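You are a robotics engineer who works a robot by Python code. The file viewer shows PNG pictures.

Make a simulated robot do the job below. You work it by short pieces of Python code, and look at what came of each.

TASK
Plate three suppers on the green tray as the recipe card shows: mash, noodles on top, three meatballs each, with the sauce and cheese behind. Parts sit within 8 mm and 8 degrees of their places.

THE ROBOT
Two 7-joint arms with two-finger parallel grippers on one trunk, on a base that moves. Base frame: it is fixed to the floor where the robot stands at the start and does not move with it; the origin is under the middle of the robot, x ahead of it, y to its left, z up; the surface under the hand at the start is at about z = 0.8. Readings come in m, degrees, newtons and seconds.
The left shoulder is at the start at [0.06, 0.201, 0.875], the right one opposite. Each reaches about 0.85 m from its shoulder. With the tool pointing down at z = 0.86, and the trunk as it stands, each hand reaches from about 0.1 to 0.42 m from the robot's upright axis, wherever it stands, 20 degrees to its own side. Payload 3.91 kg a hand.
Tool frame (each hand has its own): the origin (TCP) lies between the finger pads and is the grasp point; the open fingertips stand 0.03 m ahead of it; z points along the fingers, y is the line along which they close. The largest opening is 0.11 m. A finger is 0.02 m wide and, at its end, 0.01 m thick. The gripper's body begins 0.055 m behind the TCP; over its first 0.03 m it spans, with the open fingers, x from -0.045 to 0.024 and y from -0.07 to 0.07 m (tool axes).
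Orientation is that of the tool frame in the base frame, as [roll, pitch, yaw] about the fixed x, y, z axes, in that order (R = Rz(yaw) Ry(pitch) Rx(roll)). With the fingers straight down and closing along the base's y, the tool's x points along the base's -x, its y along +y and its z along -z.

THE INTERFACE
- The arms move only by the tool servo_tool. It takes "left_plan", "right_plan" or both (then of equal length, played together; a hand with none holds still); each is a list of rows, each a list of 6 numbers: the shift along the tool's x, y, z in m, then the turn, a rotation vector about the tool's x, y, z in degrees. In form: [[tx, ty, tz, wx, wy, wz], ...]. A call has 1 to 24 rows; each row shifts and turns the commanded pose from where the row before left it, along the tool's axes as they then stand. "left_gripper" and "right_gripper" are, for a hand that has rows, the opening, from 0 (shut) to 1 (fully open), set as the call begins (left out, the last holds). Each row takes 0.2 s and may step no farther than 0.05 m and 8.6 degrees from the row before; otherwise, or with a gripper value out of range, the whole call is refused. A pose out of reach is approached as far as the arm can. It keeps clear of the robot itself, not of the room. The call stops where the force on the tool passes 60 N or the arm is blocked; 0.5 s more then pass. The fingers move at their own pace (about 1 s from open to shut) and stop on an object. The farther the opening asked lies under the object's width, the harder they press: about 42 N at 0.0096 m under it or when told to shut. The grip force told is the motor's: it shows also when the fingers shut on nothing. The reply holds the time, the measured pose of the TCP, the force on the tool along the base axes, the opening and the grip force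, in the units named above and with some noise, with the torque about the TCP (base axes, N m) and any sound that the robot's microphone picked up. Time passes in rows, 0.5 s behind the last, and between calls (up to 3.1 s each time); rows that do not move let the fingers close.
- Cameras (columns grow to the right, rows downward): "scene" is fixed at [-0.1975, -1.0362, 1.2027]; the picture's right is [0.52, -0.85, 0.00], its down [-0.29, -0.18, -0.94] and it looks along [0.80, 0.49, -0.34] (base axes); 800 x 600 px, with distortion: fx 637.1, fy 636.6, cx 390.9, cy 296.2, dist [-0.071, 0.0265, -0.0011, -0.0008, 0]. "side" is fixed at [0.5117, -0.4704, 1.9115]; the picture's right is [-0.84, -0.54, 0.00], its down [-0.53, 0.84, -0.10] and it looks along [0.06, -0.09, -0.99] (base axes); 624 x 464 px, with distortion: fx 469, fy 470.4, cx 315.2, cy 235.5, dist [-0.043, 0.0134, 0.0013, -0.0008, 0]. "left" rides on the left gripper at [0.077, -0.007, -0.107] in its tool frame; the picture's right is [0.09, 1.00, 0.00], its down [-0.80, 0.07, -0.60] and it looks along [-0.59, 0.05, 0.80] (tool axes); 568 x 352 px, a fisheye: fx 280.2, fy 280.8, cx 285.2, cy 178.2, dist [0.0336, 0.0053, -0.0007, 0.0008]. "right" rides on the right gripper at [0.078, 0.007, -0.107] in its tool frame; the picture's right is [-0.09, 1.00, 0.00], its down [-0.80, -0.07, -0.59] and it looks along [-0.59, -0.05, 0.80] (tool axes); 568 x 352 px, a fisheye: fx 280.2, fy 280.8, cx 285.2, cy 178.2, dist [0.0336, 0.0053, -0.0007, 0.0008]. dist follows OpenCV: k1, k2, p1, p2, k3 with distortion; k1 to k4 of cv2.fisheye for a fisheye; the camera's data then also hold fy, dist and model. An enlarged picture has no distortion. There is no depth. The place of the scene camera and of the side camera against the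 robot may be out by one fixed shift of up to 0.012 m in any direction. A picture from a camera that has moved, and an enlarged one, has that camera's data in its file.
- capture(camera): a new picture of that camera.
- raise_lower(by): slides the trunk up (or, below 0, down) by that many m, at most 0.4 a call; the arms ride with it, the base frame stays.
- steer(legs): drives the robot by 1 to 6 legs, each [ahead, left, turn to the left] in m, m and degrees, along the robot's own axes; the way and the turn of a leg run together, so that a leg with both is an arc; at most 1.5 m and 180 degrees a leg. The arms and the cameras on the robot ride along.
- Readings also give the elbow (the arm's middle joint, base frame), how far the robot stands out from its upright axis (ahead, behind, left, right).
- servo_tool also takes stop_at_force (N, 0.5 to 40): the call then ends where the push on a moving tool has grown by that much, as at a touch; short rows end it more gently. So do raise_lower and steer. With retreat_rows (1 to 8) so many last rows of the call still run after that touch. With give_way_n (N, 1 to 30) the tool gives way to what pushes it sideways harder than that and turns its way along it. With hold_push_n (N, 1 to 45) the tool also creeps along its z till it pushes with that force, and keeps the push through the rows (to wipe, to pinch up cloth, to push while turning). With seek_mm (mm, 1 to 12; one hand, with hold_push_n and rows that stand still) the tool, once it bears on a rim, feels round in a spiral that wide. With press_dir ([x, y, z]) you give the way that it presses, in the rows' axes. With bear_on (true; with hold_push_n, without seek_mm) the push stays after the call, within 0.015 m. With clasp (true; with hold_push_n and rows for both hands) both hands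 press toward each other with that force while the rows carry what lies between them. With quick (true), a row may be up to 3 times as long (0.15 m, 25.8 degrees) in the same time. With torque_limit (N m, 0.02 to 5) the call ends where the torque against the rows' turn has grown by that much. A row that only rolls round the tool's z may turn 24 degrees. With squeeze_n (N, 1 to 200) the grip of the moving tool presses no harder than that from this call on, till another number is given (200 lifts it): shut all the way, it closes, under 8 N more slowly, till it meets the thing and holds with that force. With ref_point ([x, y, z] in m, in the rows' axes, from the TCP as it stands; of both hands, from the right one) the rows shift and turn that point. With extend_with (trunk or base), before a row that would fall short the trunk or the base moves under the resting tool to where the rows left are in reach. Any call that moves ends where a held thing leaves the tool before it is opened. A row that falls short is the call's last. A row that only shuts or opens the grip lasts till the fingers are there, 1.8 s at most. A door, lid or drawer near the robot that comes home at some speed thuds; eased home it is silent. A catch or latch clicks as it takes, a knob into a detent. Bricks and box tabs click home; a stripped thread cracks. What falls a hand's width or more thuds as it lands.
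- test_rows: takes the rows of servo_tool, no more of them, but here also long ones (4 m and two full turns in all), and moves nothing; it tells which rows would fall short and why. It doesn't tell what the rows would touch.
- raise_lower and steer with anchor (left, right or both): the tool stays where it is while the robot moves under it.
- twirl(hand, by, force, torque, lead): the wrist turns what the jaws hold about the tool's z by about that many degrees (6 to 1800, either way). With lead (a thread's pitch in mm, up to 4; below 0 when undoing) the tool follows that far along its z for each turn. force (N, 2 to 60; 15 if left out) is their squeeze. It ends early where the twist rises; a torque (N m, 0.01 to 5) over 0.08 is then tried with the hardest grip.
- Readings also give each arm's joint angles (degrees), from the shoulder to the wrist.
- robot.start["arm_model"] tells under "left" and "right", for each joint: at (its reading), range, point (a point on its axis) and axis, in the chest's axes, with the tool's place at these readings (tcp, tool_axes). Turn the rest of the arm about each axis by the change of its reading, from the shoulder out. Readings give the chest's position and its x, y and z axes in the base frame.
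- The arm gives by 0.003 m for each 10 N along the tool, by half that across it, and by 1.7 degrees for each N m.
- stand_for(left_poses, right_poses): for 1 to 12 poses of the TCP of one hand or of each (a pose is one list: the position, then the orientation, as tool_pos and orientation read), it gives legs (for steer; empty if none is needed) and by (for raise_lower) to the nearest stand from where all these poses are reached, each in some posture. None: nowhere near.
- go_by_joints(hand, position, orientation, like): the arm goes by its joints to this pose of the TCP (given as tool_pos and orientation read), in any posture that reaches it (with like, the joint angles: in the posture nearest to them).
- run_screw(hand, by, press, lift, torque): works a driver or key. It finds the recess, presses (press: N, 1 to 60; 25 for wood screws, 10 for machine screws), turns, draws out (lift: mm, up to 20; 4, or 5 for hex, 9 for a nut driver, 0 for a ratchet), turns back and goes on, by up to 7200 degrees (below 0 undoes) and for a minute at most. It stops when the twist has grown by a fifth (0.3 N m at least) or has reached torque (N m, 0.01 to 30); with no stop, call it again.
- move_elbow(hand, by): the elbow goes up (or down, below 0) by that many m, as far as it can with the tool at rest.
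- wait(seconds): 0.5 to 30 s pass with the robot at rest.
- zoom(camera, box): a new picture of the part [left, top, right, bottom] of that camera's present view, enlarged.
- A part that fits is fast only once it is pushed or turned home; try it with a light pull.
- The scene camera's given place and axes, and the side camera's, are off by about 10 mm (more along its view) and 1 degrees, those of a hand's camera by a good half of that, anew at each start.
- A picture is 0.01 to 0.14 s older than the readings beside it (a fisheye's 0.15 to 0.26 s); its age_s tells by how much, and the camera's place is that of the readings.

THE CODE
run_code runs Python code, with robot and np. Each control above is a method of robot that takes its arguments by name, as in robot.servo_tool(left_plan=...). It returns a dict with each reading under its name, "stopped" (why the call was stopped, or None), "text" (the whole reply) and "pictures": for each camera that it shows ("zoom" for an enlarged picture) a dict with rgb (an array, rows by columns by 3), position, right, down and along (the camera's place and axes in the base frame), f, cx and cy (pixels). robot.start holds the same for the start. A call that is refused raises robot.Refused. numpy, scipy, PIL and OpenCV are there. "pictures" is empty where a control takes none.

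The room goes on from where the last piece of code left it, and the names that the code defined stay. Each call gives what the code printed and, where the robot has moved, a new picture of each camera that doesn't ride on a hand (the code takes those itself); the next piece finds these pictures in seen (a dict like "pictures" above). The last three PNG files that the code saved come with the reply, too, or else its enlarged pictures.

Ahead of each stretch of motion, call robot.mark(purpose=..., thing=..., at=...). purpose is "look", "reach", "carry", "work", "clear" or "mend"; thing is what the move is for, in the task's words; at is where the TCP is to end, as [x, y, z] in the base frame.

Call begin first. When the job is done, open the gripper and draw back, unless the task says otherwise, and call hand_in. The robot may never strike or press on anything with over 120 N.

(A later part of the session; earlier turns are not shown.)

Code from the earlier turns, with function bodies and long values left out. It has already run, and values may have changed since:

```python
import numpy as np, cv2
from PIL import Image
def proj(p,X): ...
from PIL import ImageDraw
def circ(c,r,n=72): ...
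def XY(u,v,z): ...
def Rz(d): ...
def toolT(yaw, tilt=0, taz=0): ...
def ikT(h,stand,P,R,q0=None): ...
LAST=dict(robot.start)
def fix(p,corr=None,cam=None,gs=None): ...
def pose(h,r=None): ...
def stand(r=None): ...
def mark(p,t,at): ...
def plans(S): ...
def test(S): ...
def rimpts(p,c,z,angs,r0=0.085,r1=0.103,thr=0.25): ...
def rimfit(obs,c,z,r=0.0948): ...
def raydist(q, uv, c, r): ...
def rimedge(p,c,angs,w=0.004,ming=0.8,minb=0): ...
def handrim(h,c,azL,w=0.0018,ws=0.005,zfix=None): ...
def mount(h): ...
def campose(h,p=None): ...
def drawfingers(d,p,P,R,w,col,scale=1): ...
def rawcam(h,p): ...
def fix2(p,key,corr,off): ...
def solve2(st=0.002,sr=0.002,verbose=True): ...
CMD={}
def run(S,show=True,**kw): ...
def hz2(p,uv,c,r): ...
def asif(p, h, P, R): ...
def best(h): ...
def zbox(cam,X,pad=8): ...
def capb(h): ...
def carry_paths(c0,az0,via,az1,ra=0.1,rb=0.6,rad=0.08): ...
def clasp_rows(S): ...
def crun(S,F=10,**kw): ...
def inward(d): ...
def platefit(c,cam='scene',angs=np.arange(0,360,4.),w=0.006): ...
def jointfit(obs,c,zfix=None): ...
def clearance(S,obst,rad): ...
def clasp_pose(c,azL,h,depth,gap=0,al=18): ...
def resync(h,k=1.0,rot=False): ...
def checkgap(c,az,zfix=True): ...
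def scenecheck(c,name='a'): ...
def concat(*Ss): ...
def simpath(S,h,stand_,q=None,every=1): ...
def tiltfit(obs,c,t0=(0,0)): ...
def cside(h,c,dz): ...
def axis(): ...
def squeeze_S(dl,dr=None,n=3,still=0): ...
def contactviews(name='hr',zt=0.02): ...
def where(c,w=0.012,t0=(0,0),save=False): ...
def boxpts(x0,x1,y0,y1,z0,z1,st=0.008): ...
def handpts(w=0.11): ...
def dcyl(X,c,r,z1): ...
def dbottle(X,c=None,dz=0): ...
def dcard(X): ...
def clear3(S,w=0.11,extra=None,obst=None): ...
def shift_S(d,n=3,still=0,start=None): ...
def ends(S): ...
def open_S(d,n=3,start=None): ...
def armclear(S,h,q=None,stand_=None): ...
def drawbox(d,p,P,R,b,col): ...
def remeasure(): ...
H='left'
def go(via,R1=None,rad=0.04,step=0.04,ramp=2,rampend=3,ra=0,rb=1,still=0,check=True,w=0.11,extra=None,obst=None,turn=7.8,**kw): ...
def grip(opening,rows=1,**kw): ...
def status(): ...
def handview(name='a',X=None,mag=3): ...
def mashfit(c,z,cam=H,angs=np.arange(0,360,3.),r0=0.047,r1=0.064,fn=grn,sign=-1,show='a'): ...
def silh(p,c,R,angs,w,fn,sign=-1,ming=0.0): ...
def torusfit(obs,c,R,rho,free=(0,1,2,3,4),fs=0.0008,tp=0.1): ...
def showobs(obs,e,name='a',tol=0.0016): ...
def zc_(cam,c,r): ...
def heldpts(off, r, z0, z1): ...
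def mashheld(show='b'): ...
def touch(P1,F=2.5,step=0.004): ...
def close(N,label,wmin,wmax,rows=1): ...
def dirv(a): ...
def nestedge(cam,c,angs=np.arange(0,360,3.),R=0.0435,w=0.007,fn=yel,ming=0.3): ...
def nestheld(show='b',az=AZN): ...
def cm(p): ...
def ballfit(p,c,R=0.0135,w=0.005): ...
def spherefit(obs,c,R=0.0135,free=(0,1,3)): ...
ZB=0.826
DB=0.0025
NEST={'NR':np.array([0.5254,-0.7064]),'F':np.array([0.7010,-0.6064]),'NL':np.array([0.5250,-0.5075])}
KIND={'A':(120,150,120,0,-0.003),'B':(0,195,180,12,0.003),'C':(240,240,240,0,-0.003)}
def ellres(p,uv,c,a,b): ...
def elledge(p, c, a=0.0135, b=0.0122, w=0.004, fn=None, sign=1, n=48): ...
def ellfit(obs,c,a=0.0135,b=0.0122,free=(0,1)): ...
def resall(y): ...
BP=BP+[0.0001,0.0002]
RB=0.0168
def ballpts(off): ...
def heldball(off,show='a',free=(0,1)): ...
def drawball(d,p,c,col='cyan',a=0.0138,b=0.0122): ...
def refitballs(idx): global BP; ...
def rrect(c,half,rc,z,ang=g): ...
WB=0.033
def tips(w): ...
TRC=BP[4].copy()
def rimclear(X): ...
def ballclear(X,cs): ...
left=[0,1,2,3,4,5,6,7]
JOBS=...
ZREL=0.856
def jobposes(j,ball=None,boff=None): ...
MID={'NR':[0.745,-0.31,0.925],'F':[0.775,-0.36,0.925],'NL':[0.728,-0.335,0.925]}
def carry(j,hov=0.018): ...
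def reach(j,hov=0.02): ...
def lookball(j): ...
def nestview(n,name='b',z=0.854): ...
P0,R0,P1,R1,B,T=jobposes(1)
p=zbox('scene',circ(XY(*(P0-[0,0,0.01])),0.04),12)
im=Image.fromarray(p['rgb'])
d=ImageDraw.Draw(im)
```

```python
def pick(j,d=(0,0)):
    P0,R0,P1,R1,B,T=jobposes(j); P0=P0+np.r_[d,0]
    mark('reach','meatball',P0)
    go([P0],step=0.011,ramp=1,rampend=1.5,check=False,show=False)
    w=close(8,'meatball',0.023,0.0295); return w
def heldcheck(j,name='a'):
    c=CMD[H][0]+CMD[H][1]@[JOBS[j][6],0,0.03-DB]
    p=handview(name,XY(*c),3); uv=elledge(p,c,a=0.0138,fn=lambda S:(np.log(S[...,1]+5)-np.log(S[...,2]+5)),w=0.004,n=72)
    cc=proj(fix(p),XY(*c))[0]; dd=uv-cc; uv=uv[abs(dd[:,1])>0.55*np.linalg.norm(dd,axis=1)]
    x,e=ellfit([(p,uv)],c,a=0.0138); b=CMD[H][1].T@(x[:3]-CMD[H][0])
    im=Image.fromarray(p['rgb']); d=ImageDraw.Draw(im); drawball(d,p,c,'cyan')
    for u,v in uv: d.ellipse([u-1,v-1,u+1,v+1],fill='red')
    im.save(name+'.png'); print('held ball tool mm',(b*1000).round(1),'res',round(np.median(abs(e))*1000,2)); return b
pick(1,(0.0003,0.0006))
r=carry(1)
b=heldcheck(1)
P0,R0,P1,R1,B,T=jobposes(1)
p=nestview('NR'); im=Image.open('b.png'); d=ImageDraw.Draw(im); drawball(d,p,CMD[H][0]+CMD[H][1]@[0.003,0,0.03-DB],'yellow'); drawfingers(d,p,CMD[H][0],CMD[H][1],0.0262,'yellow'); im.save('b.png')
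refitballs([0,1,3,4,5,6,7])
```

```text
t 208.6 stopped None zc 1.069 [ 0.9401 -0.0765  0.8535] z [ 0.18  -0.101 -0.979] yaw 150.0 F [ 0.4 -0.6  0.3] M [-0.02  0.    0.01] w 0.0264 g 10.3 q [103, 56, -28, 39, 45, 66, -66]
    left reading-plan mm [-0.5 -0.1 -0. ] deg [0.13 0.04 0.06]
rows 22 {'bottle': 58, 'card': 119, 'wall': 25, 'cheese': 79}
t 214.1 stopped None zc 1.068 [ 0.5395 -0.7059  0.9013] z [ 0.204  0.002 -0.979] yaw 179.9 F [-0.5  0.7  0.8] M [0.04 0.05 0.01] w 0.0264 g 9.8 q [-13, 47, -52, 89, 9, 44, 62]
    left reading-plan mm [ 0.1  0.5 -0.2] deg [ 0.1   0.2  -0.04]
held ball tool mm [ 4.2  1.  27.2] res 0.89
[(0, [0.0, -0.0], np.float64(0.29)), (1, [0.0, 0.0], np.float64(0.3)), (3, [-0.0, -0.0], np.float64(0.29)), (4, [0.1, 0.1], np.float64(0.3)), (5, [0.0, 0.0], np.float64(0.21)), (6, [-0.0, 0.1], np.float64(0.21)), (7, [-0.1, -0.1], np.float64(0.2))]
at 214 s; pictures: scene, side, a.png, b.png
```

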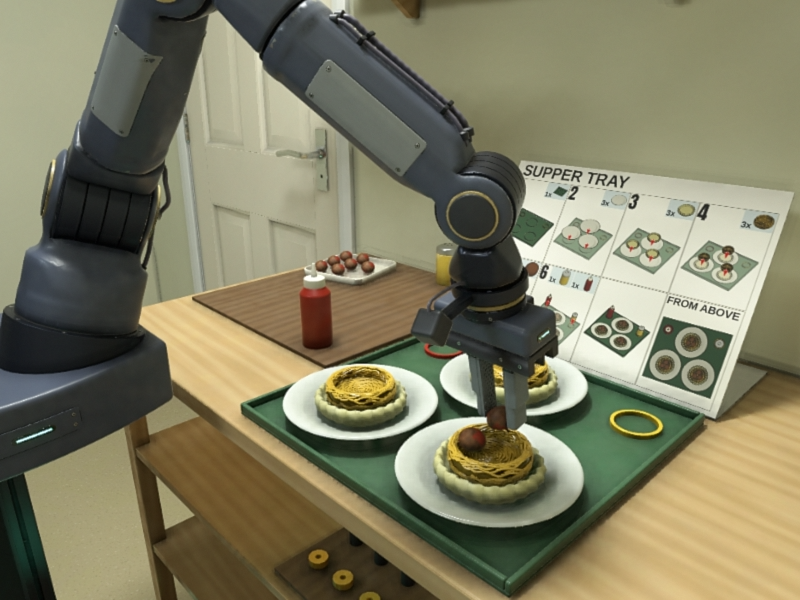

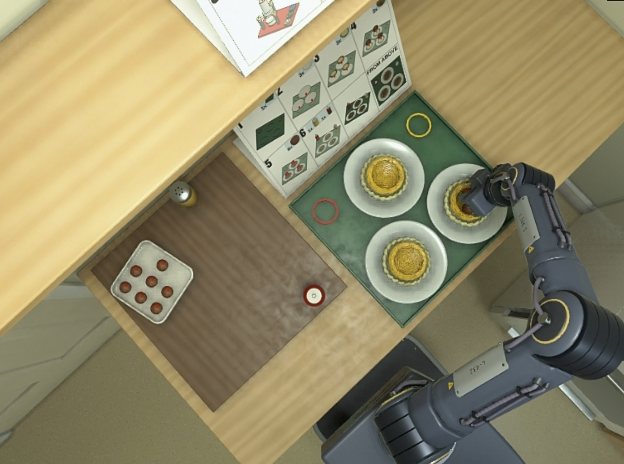

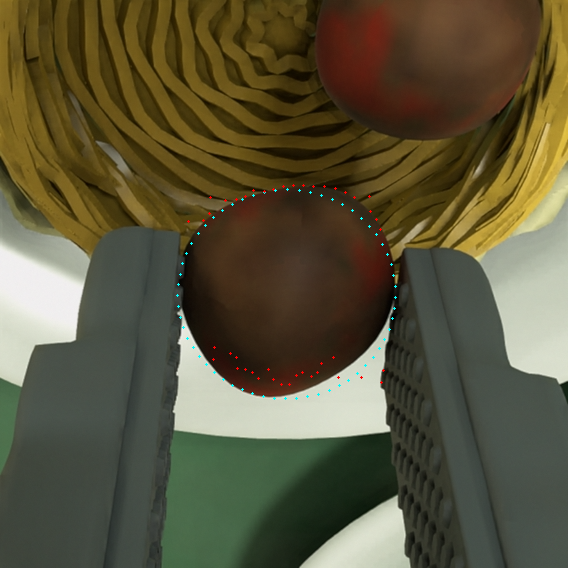

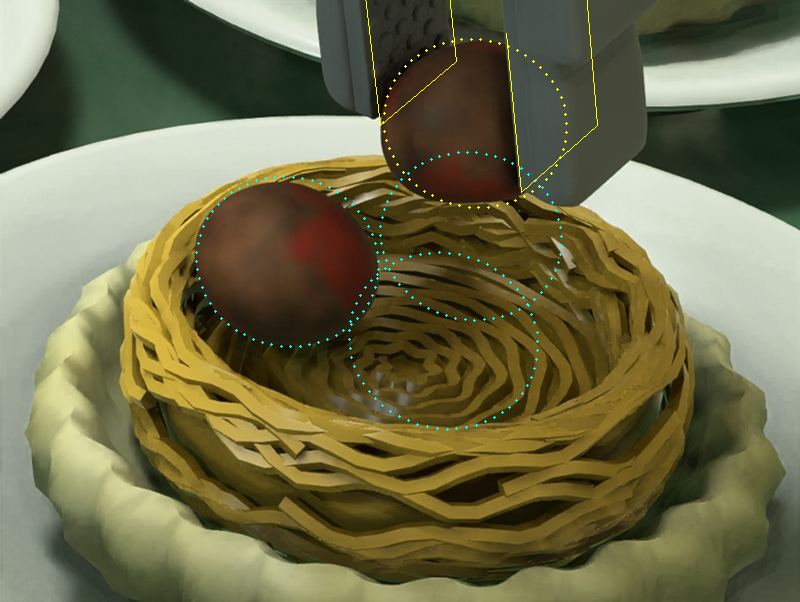

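```python
def place(j,d=(0,0,0)):
    P0,R0,P1,R1,B,T=jobposes(j); P1=P1+d
    mark('carry','meatball',P1)
    r=touch(P1,2.5,0.005)
    if r['stopped']: raise Exception('touch before release height')
    mark('clear','meatball',CMD[H][0]); r=grip(0.032/0.11,1)
    assert r[H+'_width']>0.030
place(1)
Bs,e=reach(2)
nestview('NR')
```

```text
t 215.3 stopped None zc 1.068 [ 0.5401 -0.7051  0.8824] z [ 0.211 -0.001 -0.977] yaw 179.8 F [-0.4  0.1 -0.2] M [-0.    0.01 -0.01] w 0.0264 g 10.0 q [-12, 49, -51, 90, 9, 41, 62]
    left reading-plan mm [ 0.6  1.3 -1.1] deg [-0.   -0.2  -0.16]
t 215.9 stopped None zc 1.068 [ 0.5396 -0.7053  0.8824] z [ 0.21   0.001 -0.978] yaw 179.8 F [ 0.1  0.3 -0.4] M [ 0.01 -0.03 -0.01] w 0.0326 g 0.0 q [-12, 49, -51, 89, 9, 41, 62]
    left reading-plan mm [ 0.2  1.1 -1.1] deg [ 0.1  -0.1  -0.14]
rows 21 {'bottle': 58, 'card': 109, 'wall': 59, 'cheese': 95}
t 221.0 stopped None zc 1.069 [ 0.899  -0.0926  0.8748] z [-0.002 -0.003 -1.   ] yaw -90.0 F [0.4 0.5 0.2] M [ 0.01  0.03 -0.03] w 0.0326 g 0.0 q [92, 54, -48, 46, 49, 75, 54]
    left reading-plan mm [-1.2 -0.1  1.3] deg [-0.2   0.1   0.04]
ball seen - expected mm [ 1.3 -2. ] res 0.51
at 221 s; pictures: scene, side, a.png, b.png
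```

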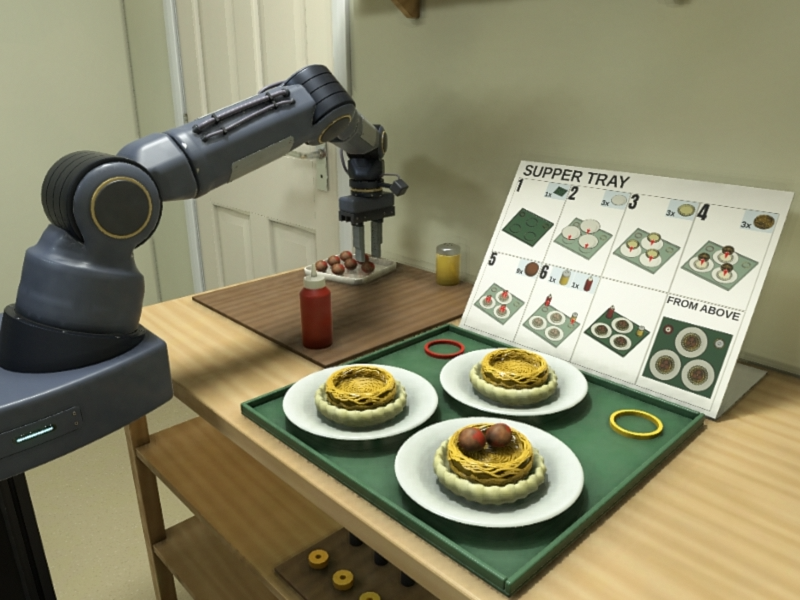

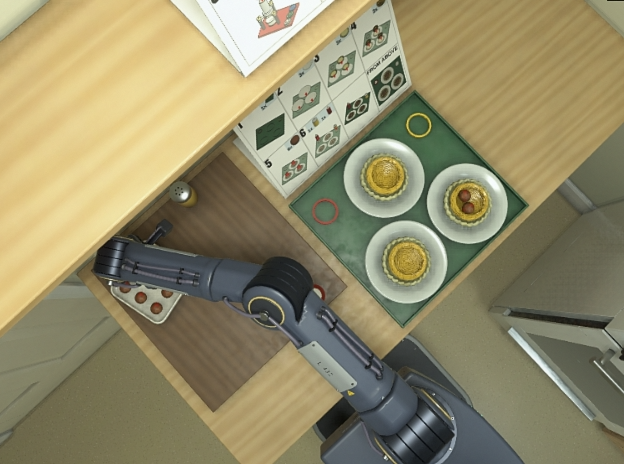

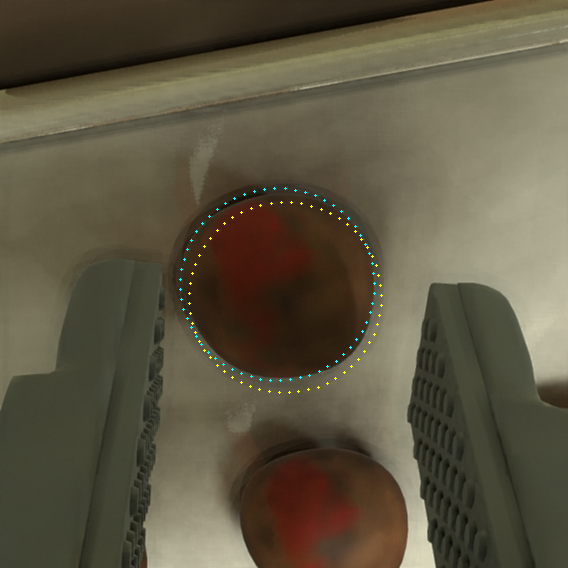

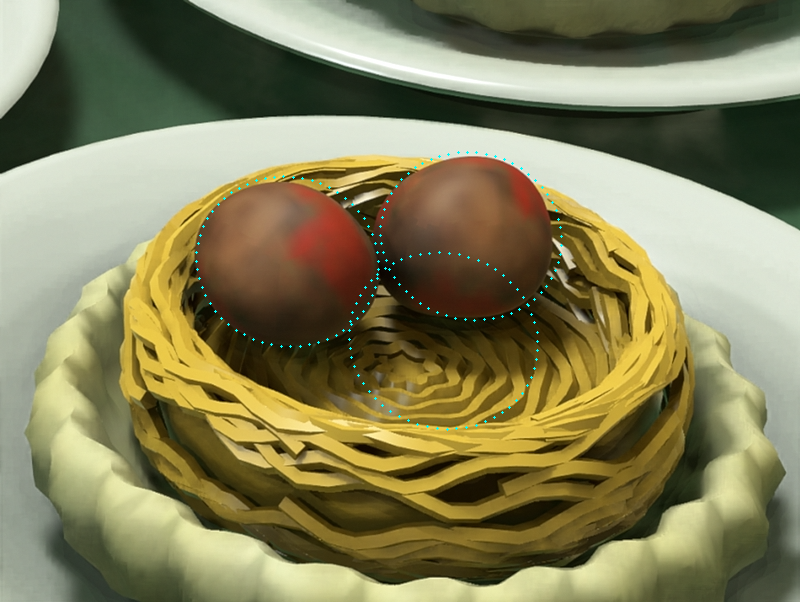

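```python
def fingerview(name='c',w=None):
    p=zbox('scene',circ(XY(*(CMD[H][0]-[0,0,0.03])),0.04),12); im=Image.fromarray(p['rgb']); d=ImageDraw.Draw(im); drawfingers(d,p,CMD[H][0],CMD[H][1],w or LAST[H+'_width'],'yellow'); im.save(name+'.png'); return p
p=fingerview()
print(pose(H)[0]-CMD[H][0],campose(H)[0]-CMD[H][0])
for k in range(3): lookball(2)
```

```text
[-0.0012 -0.0001  0.0013] [-0. -0.  0.]
ball seen - expected mm [ 1.3 -2. ] res 0.53
ball seen - expected mm [ 1.3 -2. ] res 0.51
ball seen - expected mm [ 1.2 -2. ] res 0.5
at 221 s; pictures: c.png, a.png
```

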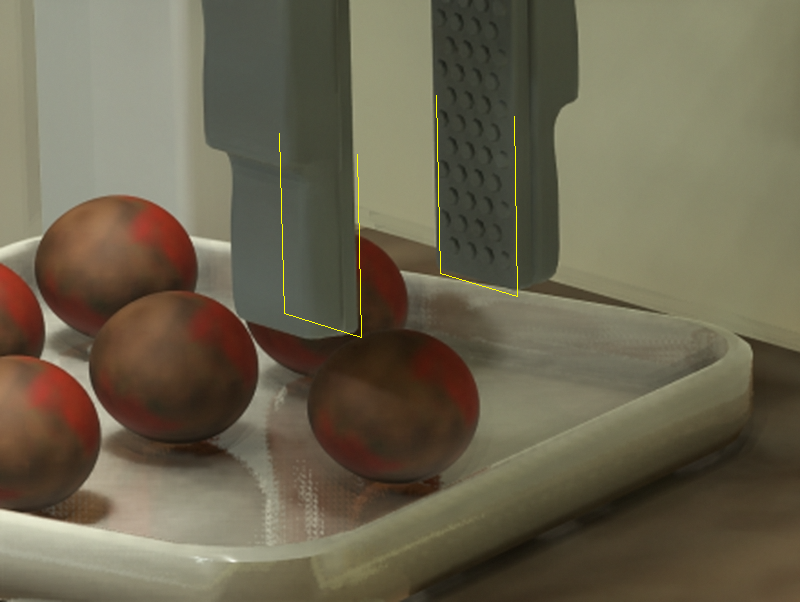

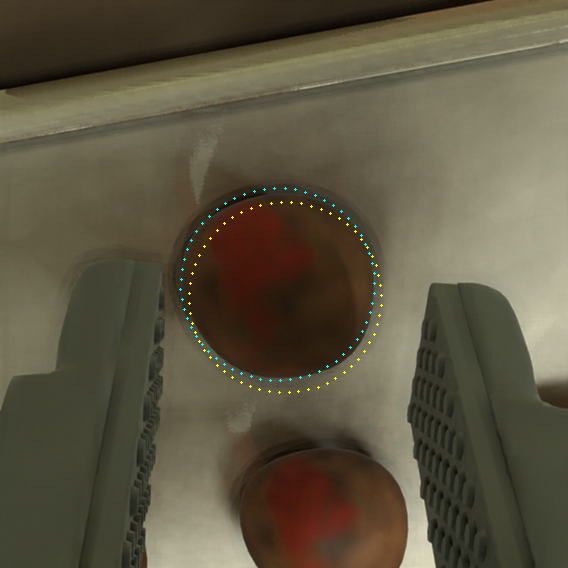

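```python
def pick(j,d=(0,0,0)):
    P0,R0,P1,R1,B,T=jobposes(j); P0=P0+d
    mark('reach','meatball',P0)
    go([P0],step=0.011,ramp=1,rampend=1.5,check=False,show=False)
    w=close(8,'meatball',0.023,0.0295); return w
def hoverview(j):
    off=JOBS[j][6]; c=CMD[H][0]+CMD[H][1]@[off,0,0.03-DB]
    p=handview('a',XY(*(c-[0,0,0.005])),2.5); im=Image.fromarray(p['rgb']); d=ImageDraw.Draw(im); drawball(d,p,c,'yellow')
    for az in(0,120,240): drawball(d,p,np.r_[NEST[JOBS[j][1]],0.8535]+RB*dirv(az))
    im.save('a.png')
    p=nestview(JOBS[j][1]); im=Image.open('b.png'); d=ImageDraw.Draw(im); drawball(d,p,c,'yellow'); drawfingers(d,p,CMD[H][0],CMD[H][1],0.0262,'yellow'); im.save('b.png')
pick(2,(0.0007,-0.0008,-0.0006))
r=carry(2)
hoverview(2)
refitballs([0,1,3,4,6,7])
```

```text
t 223.3 stopped None zc 1.07 [ 0.8997 -0.0928  0.8542] z [-0.003 -0.003 -1.   ] yaw -90.0 F [-0.2 -0.9  0.2] M [0.02 0.01 0.02] w 0.0268 g 6.2 q [92, 56, -50, 46, 51, 74, 54]
    left reading-plan mm [-1.1  0.4  1.3] deg [-0.2   0.2   0.04]
rows 22 {'bottle': 57, 'card': 107, 'wall': 58, 'cheese': 80}
t 228.7 stopped None zc 1.069 [ 0.5161 -0.7245  0.9015] z [-0.003  0.002 -1.   ] yaw -119.9 F [-0.1  0.4  0.6] M [-0.03  0.02  0.01] w 0.0268 g 5.9 q [-12, 52, -57, 83, 29, 55, 108]
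    left reading-plan mm [ 0.6 -1.   0. ] deg [0.1  0.17 0.14]
[(0, [-0.0, 0.0], np.float64(0.29)), (1, [-0.0, 0.0], np.float64(0.3)), (3, [0.0, 0.0], np.float64(0.29)), (4, [-0.0, -0.0], np.float64(0.25)), (6, [0.0, -0.0], np.float64(0.21)), (7, [-0.0, 0.0], np.float64(0.2))]
at 229 s; pictures: scene, side, a.png, b.png
```

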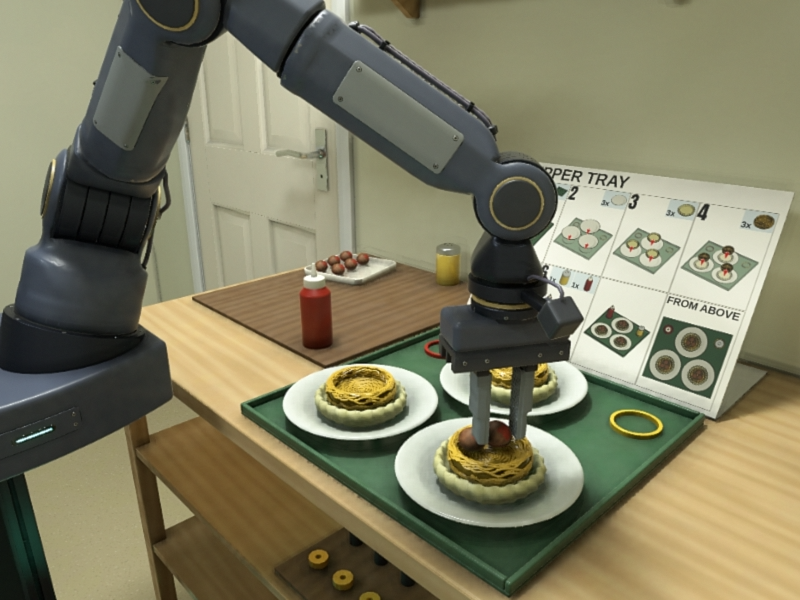

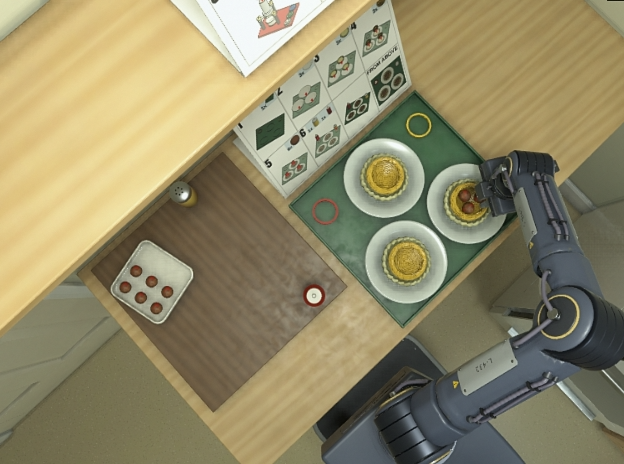

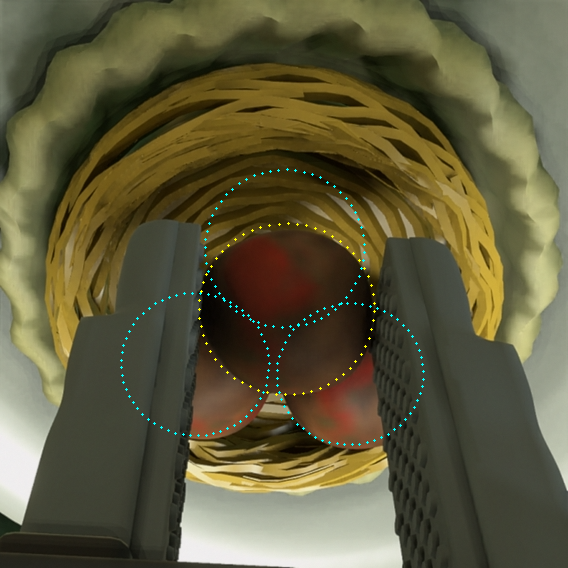

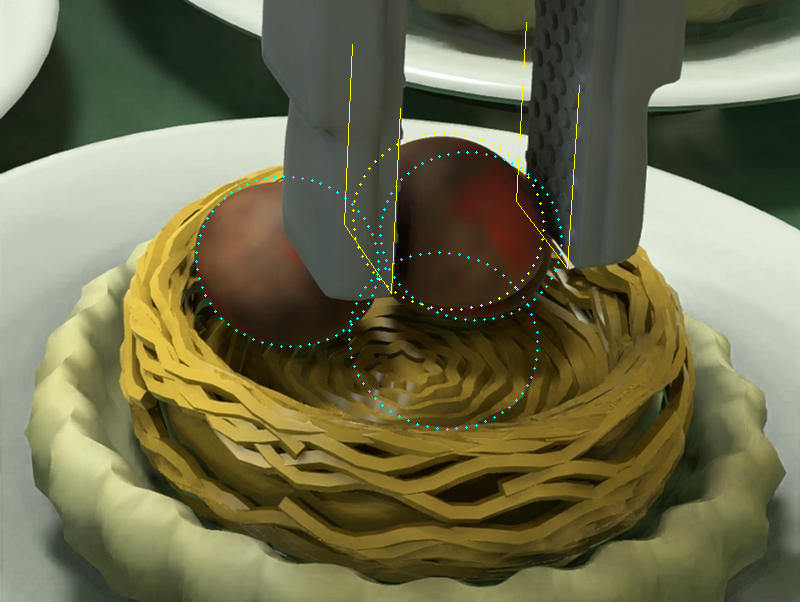

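```python
place(2,(-0.0005,0,0))
Bs,e=reach(3)
nestview('NR'); fingerview()
```

```text
t 229.9 stopped None zc 1.069 [ 0.5145 -0.725   0.8833] z [-0.003  0.002 -1.   ] yaw -119.9 F [-0.5 -0.3  0.4] M [ 0.01 -0.02  0.  ] w 0.0268 g 6.5 q [-11, 53, -56, 83, 30, 53, 108]
    left reading-plan mm [-0.5 -1.4 -0.2] deg [0.1  0.17 0.14]
t 230.4 stopped None zc 1.069 [ 0.5149 -0.7243  0.8834] z [-0.003  0.002 -1.   ] yaw -119.9 F [-0.6 -0.1 -0.7] M [-0.04 -0.02  0.01] w 0.0319 g 0.1 q [-11, 53, -56, 83, 30, 53, 108]
    left reading-plan mm [-0.1 -0.8 -0.1] deg [0.1  0.17 0.14]
rows 22 {'bottle': 60, 'card': 103, 'wall': 124, 'cheese': 125}
t 235.3 stopped None zc 1.068 [ 0.8434 -0.0583  0.8723] z [-0.003 -0.003 -1.   ] yaw -164.8 F [ 0.1  0.  -0.7] M [0. 0. 0.] w 0.0339 g 0.0 q [96, 45, -38, 62, 40, 66, -28]
    left reading-plan mm [-0.1  0.5 -1.2] deg [-0.15  0.17  0.24]
ball seen - expected mm [1.4 0.9] res 0.2
at 235 s; pictures: scene, side, a.png, b.png, c.png
```

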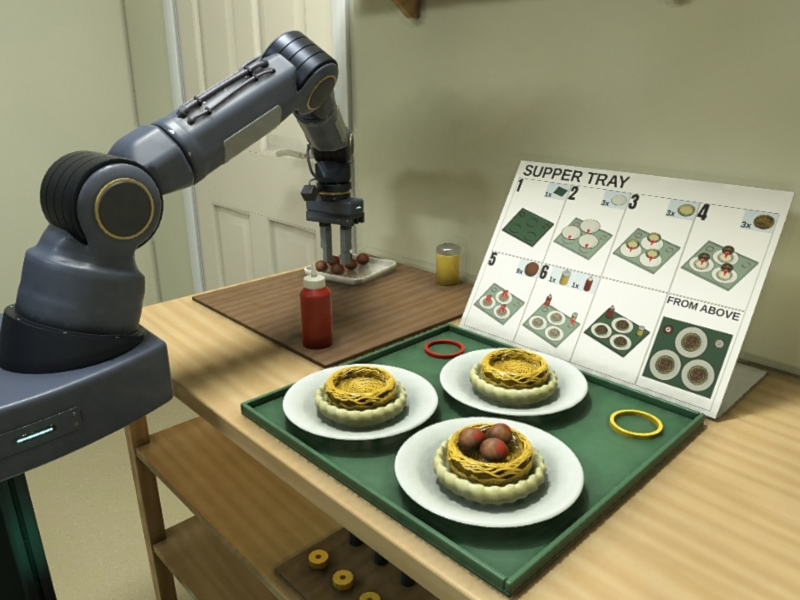

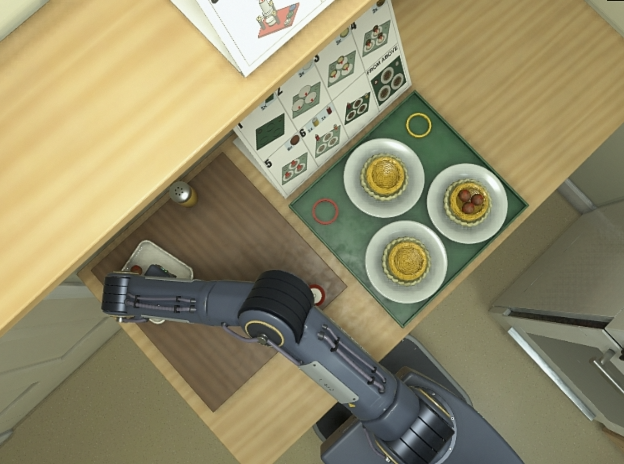

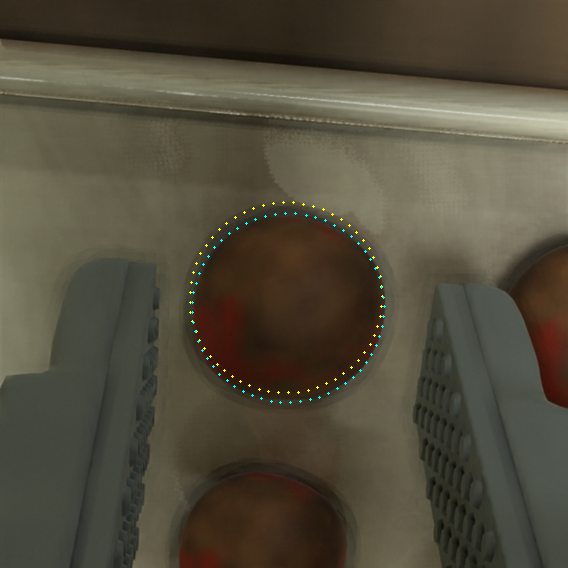

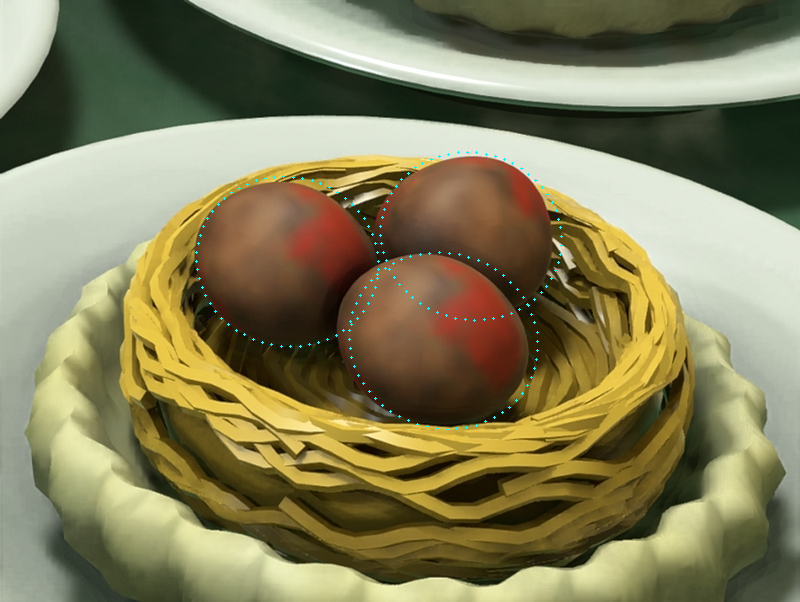

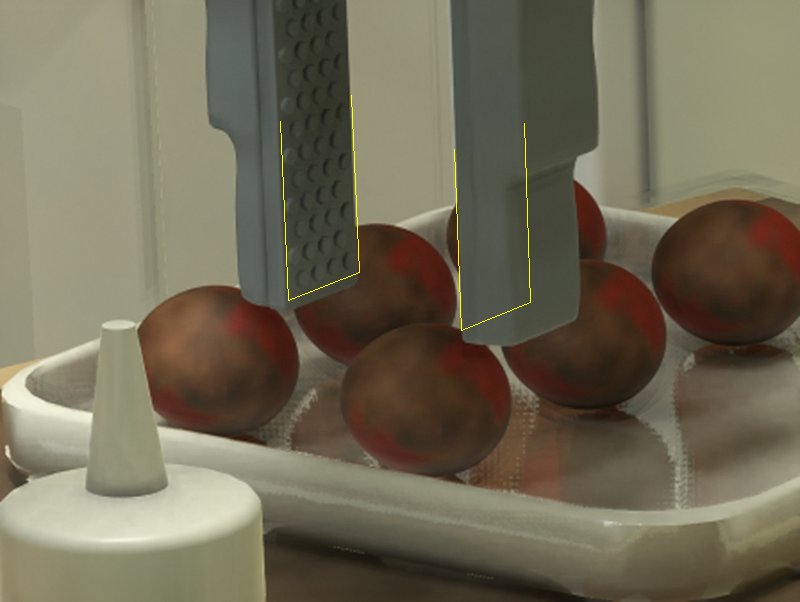

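```python
pick(3,(0.0007,0.0003,0.0009))
r=carry(3)
hoverview(3)
refitballs([0,1,3,4,6])
```

```text
t 238.6 stopped None zc 1.068 [ 0.8434 -0.0604  0.8526] z [ 0.004 -0.002 -1.   ] yaw -165.0 F [ 1.  -0.3  0.7] M [ 0.02  0.01 -0.03] w 0.0267 g 7.7 q [95, 48, -39, 63, 43, 64, -29]
    left reading-plan mm [-0.9 -1.9 -1.8] deg [-0.14 -0.24  0.04]
rows 18 {'bottle': 102, 'card': 59, 'wall': 123, 'cheese': 113}
t 243.4 stopped None zc 1.068 [ 0.6905 -0.6253  0.9003] z [-0.002  0.001 -1.   ] yaw -120.0 F [-0.  -0.6  0. ] M [0.01 0.03 0.02] w 0.0267 g 7.3 q [11, 46, -59, 78, 31, 58, 84]
    left reading-plan mm [-0.6 -1.8 -1.2] deg [0.05 0.09 0.04]
[(0, [0.0, 0.0], np.float64(0.29)), (1, [-0.0, 0.0], np.float64(0.3)), (3, [0.0, 0.0], np.float64(0.3)), (4, [0.0, 0.0], np.float64(0.25)), (6, [-0.0, -0.0], np.float64(0.2))]
at 243 s; pictures: scene, side, a.png, b.png
```

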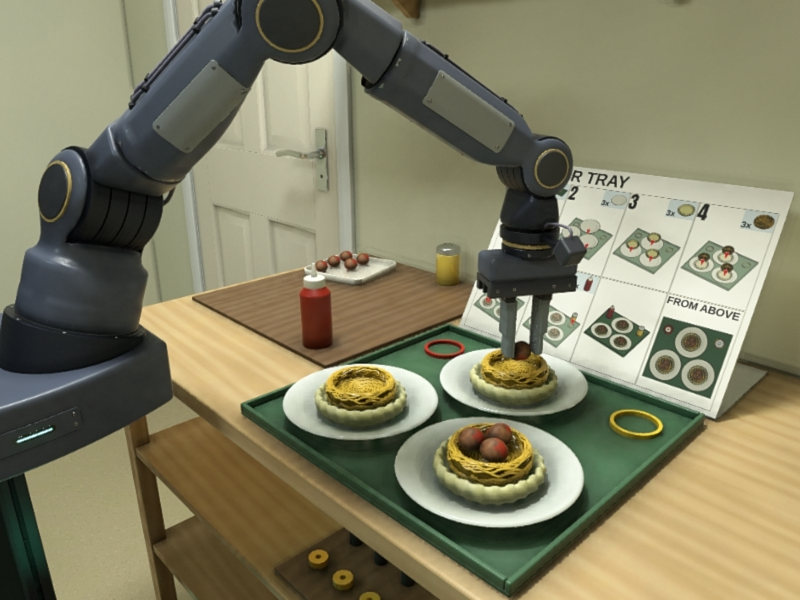

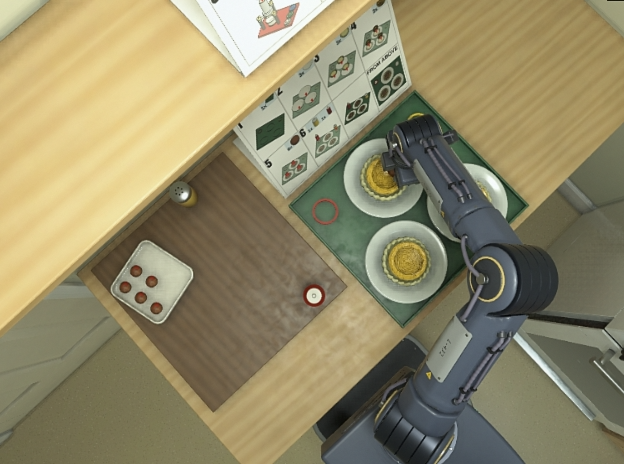

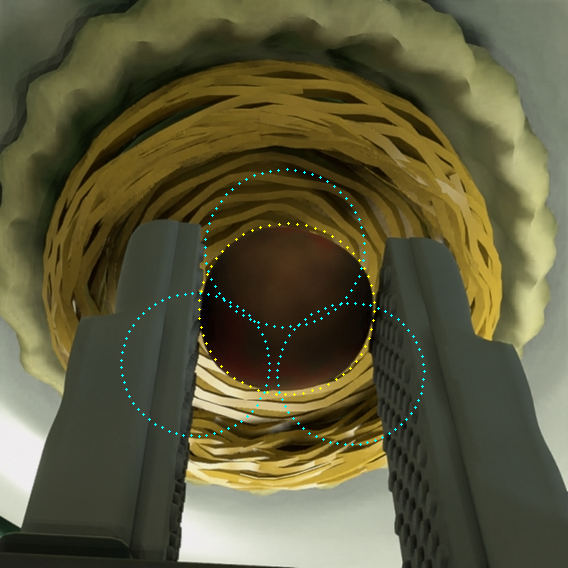

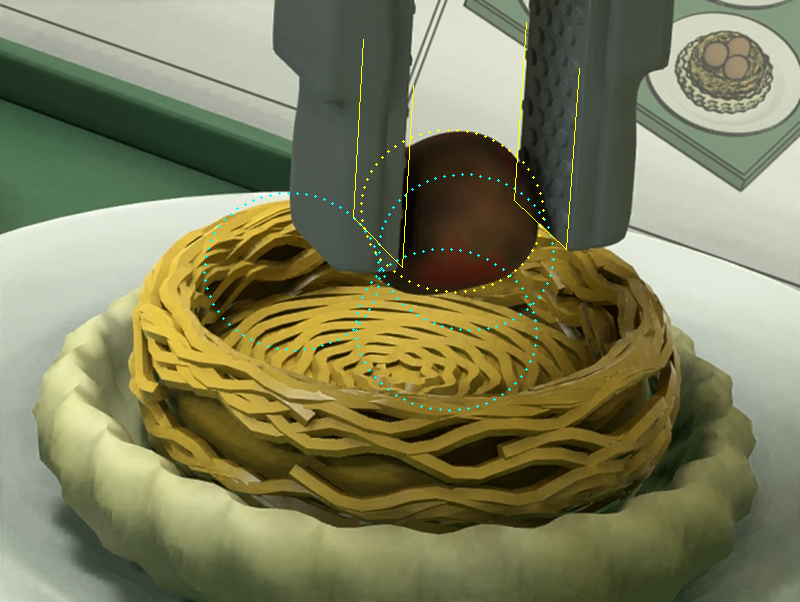

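```python
place(3,(0.0002,0,0.0003))
Bs,e=reach(4)
nestview('F'); fingerview()
```

```text
t 244.7 stopped None zc 1.068 [ 0.6925 -0.6233  0.884 ] z [-0.002  0.001 -1.   ] yaw -120.0 F [-0.6  0.  -0.5] M [-0.   -0.03  0.  ] w 0.0267 g 7.9 q [12, 48, -57, 78, 32, 56, 83]
    left reading-plan mm [1.2 0.2 0.2] deg [0.05 0.09 0.04]
t 245.6 stopped None zc 1.068 [ 0.6927 -0.6238  0.8838] z [-0.002  0.003 -1.   ] yaw -120.0 F [-0.5  0.4 -0.2] M [0.03 0.01 0.02] w 0.0316 g 0.0 q [12, 48, -57, 78, 32, 56, 83]
    left reading-plan mm [ 1.4 -0.2  0. ] deg [0.19 0.12 0.04]
rows 19 {'bottle': 101, 'card': 60, 'wall': 50, 'cheese': 81}
t 250.8 stopped None zc 1.068 [ 0.9285 -0.0364  0.8742] z [ 0.196  0.052 -0.979] yaw -164.8 F [0.9 0.2 0.2] M [0.   0.   0.04] w 0.0327 g 0.1 q [101, 53, -35, 44, 44, 62, -23]
    left reading-plan mm [-0.4  0.3  0.7] deg [-0.17  0.26  0.22]
ball seen - expected mm [-0.6 -1.5] res 0.37
at 251 s; pictures: scene, side, a.png, b.png, c.png
```

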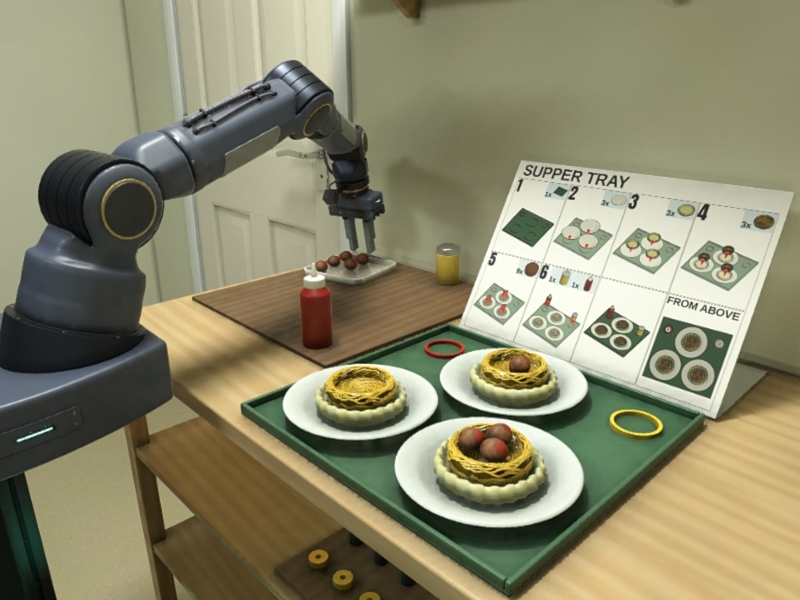

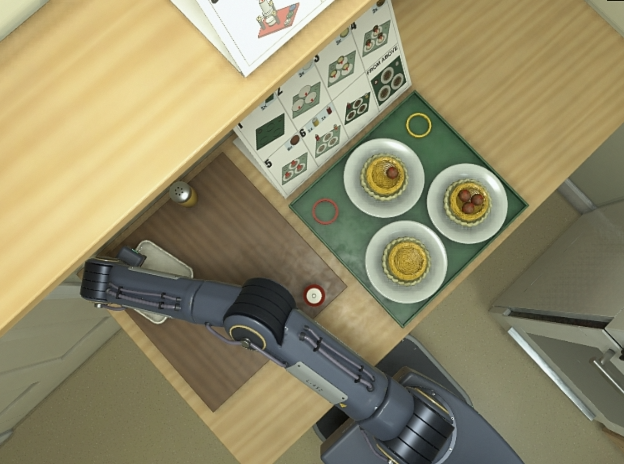

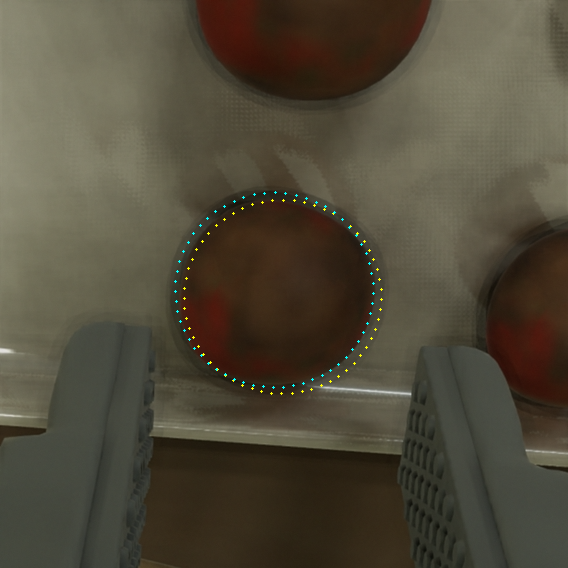

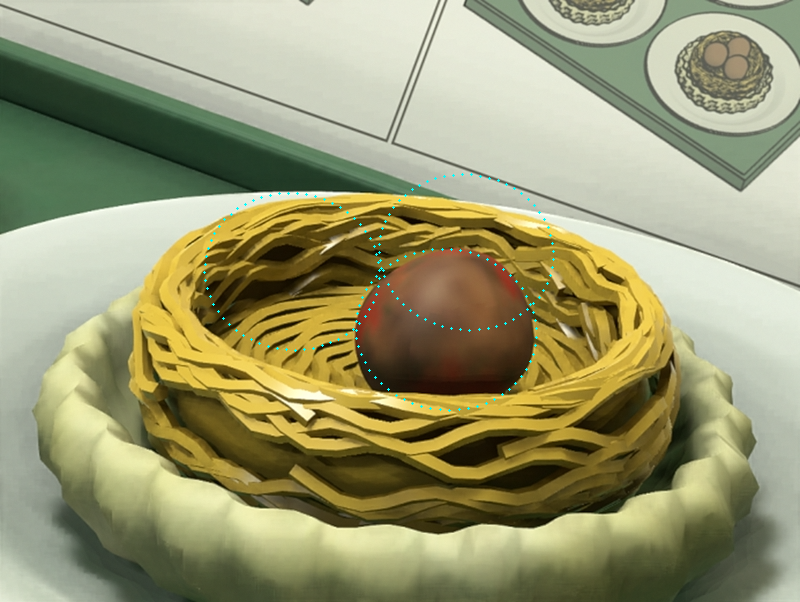

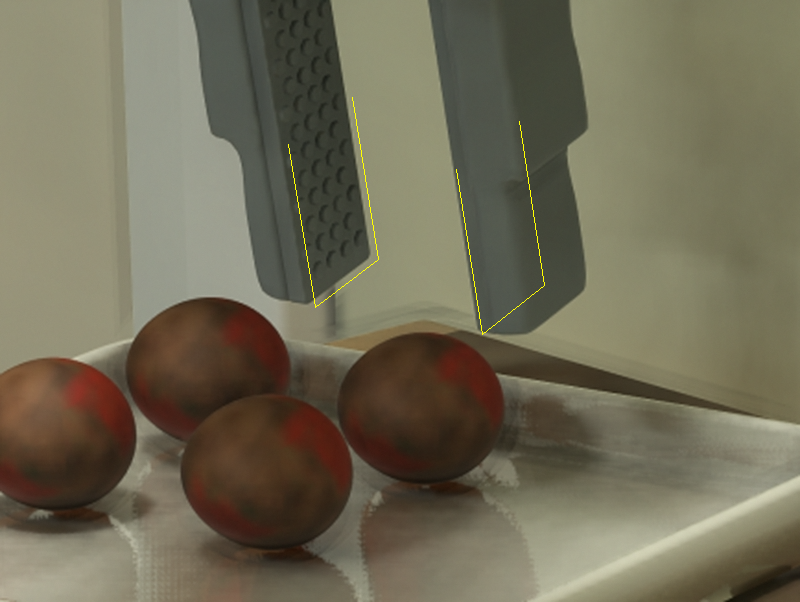

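```python
pick(4,(0.0,-0.0008,-0.0005))
r=carry(4)
hoverview(4)
refitballs([0,3,4,6])
```

```text
t 253.7 stopped None zc 1.068 [ 0.9281 -0.038   0.8522] z [ 0.198  0.057 -0.979] yaw -164.9 F [ 0.1 -0.7  0.1] M [ 0.02 -0.01 -0.01] w 0.0268 g 9.4 q [101, 54, -35, 45, 45, 59, -24]
    left reading-plan mm [-0.9 -0.5 -0.8] deg [0.16 0.15 0.18]
rows 19 {'bottle': 77, 'card': 69, 'wall': 50, 'cheese': 83}
t 258.4 stopped None zc 1.067 [ 0.7141 -0.6081  0.9014] z [ 0.208 -0.003 -0.978] yaw -180.0 F [-0.4 -0.7  0.6] M [ 0.01 -0.01  0.02] w 0.0268 g 10.1 q [11, 40, -52, 85, 15, 42, 34]
    left reading-plan mm [-0.9 -1.7 -0.1] deg [-0.2 -0.  -0. ]
[(0, [-0.0, -0.1], np.float64(0.25)), (3, [-0.0, -0.0], np.float64(0.28)), (4, [0.0, 0.0], np.float64(0.2)), (6, [0.0, -0.0], np.float64(0.21))]
at 258 s; pictures: scene, side, a.png, b.png
```

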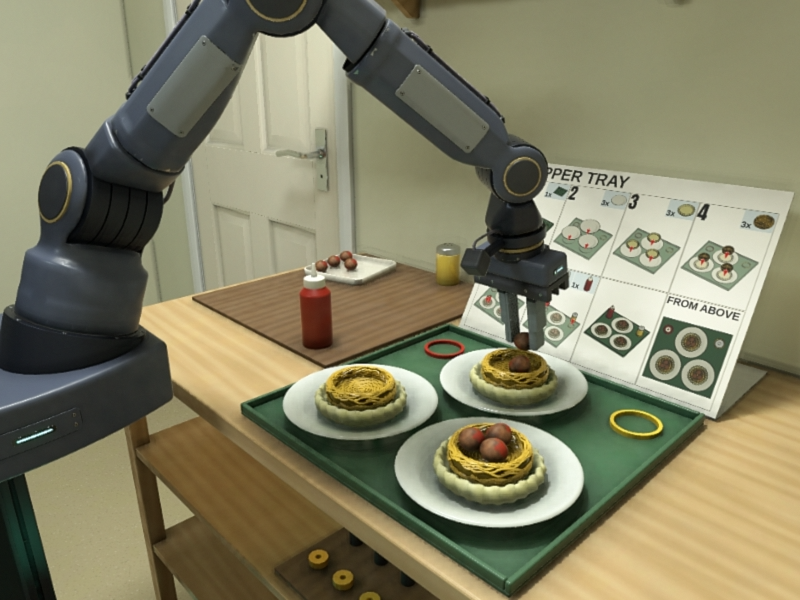

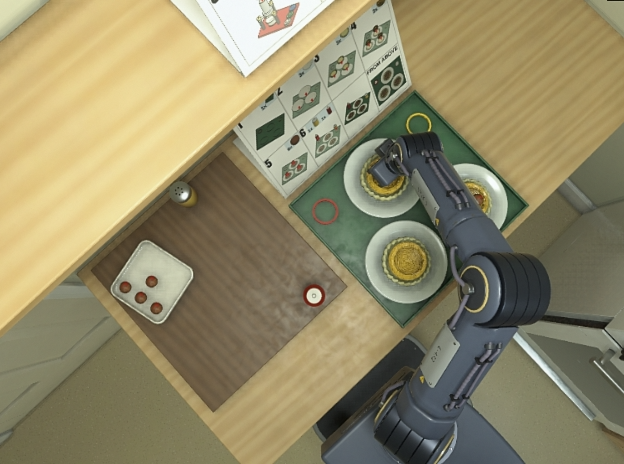

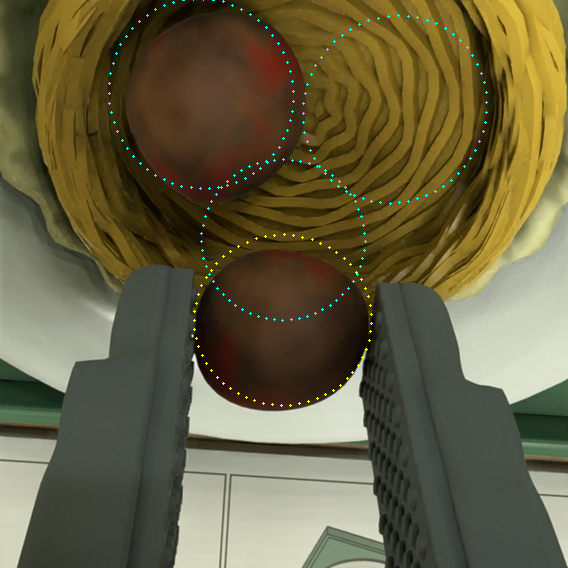

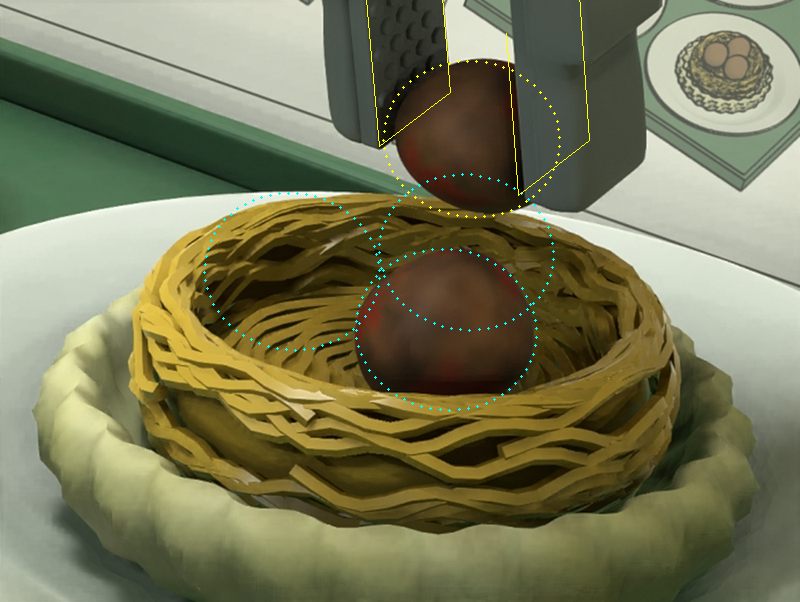

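```python
place(4,(-0.0007,0.0010,0.0))
Bs,e=reach(5)
def nestballs(n,azs):
    out=[]
    ps=zbox('side',circ(XY(*np.r_[NEST[n],0.852]),0.05),6); im=Image.fromarray(ps['rgb']); d=ImageDraw.Draw(im)
    for az in (0,120,240):
        c=np.r_[NEST[n],0.8535]+0.0173*dirv(az); drawball(d,ps,c,'cyan')
        if az in azs:
            uv=elledge(ps,c,a=0.0138,fn=lambda S:np.log(S[...,1]+10),w=0.004); x,e=ellfit([(ps,uv)],c,a=0.0138); out.append((az,((x[:2]-c[:2])*1000).round(1).tolist(),round(float(np.median(abs(e)))*1000,2)))
    print(n,out); return im
im1=nestballs('F',(0,240)); im2=nestballs('NR',(0,120,240)); Image.fromarray(np.hstack([np.array(i.resize((500,500))) for i in(im1,im2)])).save('b.png')
fingerview()
```

```text
t 259.7 stopped None zc 1.067 [ 0.713  -0.6064  0.8844] z [ 0.208 -0.003 -0.978] yaw -180.0 F [-0.  -0.3 -0.6] M [-0.02  0.    0.01] w 0.0268 g 9.9 q [12, 42, -50, 86, 16, 39, 33]
    left reading-plan mm [-1.3 -1.   0.9] deg [-0.2 -0.  -0. ]
t 260.3 stopped None zc 1.067 [ 0.7134 -0.6067  0.8843] z [ 0.208 -0.003 -0.978] yaw -180.0 F [-0.1 -0.7  0.3] M [0.   0.   0.02] w 0.0318 g 0.1 q [12, 42, -50, 86, 16, 39, 33]
    left reading-plan mm [-0.9 -1.3  0.8] deg [-0.2 -0.  -0. ]
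rows 18 {'bottle': 86, 'card': 78, 'wall': 58, 'cheese': 107}
t 264.4 stopped None zc 1.067 [ 0.8881 -0.0434  0.8727] z [-0.002 -0.001 -1.   ] yaw 120.1 F [-0.2 -0.3  0.4] M [-0.02 -0.04 -0.02] w 0.0323 g 0.0 q [105, 51, -24, 44, 30, 71, -93]
    left reading-plan mm [ 0.4  0.9 -0.8] deg [-0.05  0.09  0.14]
ball seen - expected mm [0.6 0.1] res 0.26
F [(0, [-0.3, -0.2], 0.27), (240, [0.9, 1.4], 0.17)]
NR [(0, [-0.3, 2.0], 0.27), (120, [0.4, 1.3], 0.33), (240, [-0.1, 2.2], 0.46)]
at 264 s; pictures: scene, side, a.png, b.png, c.png
```

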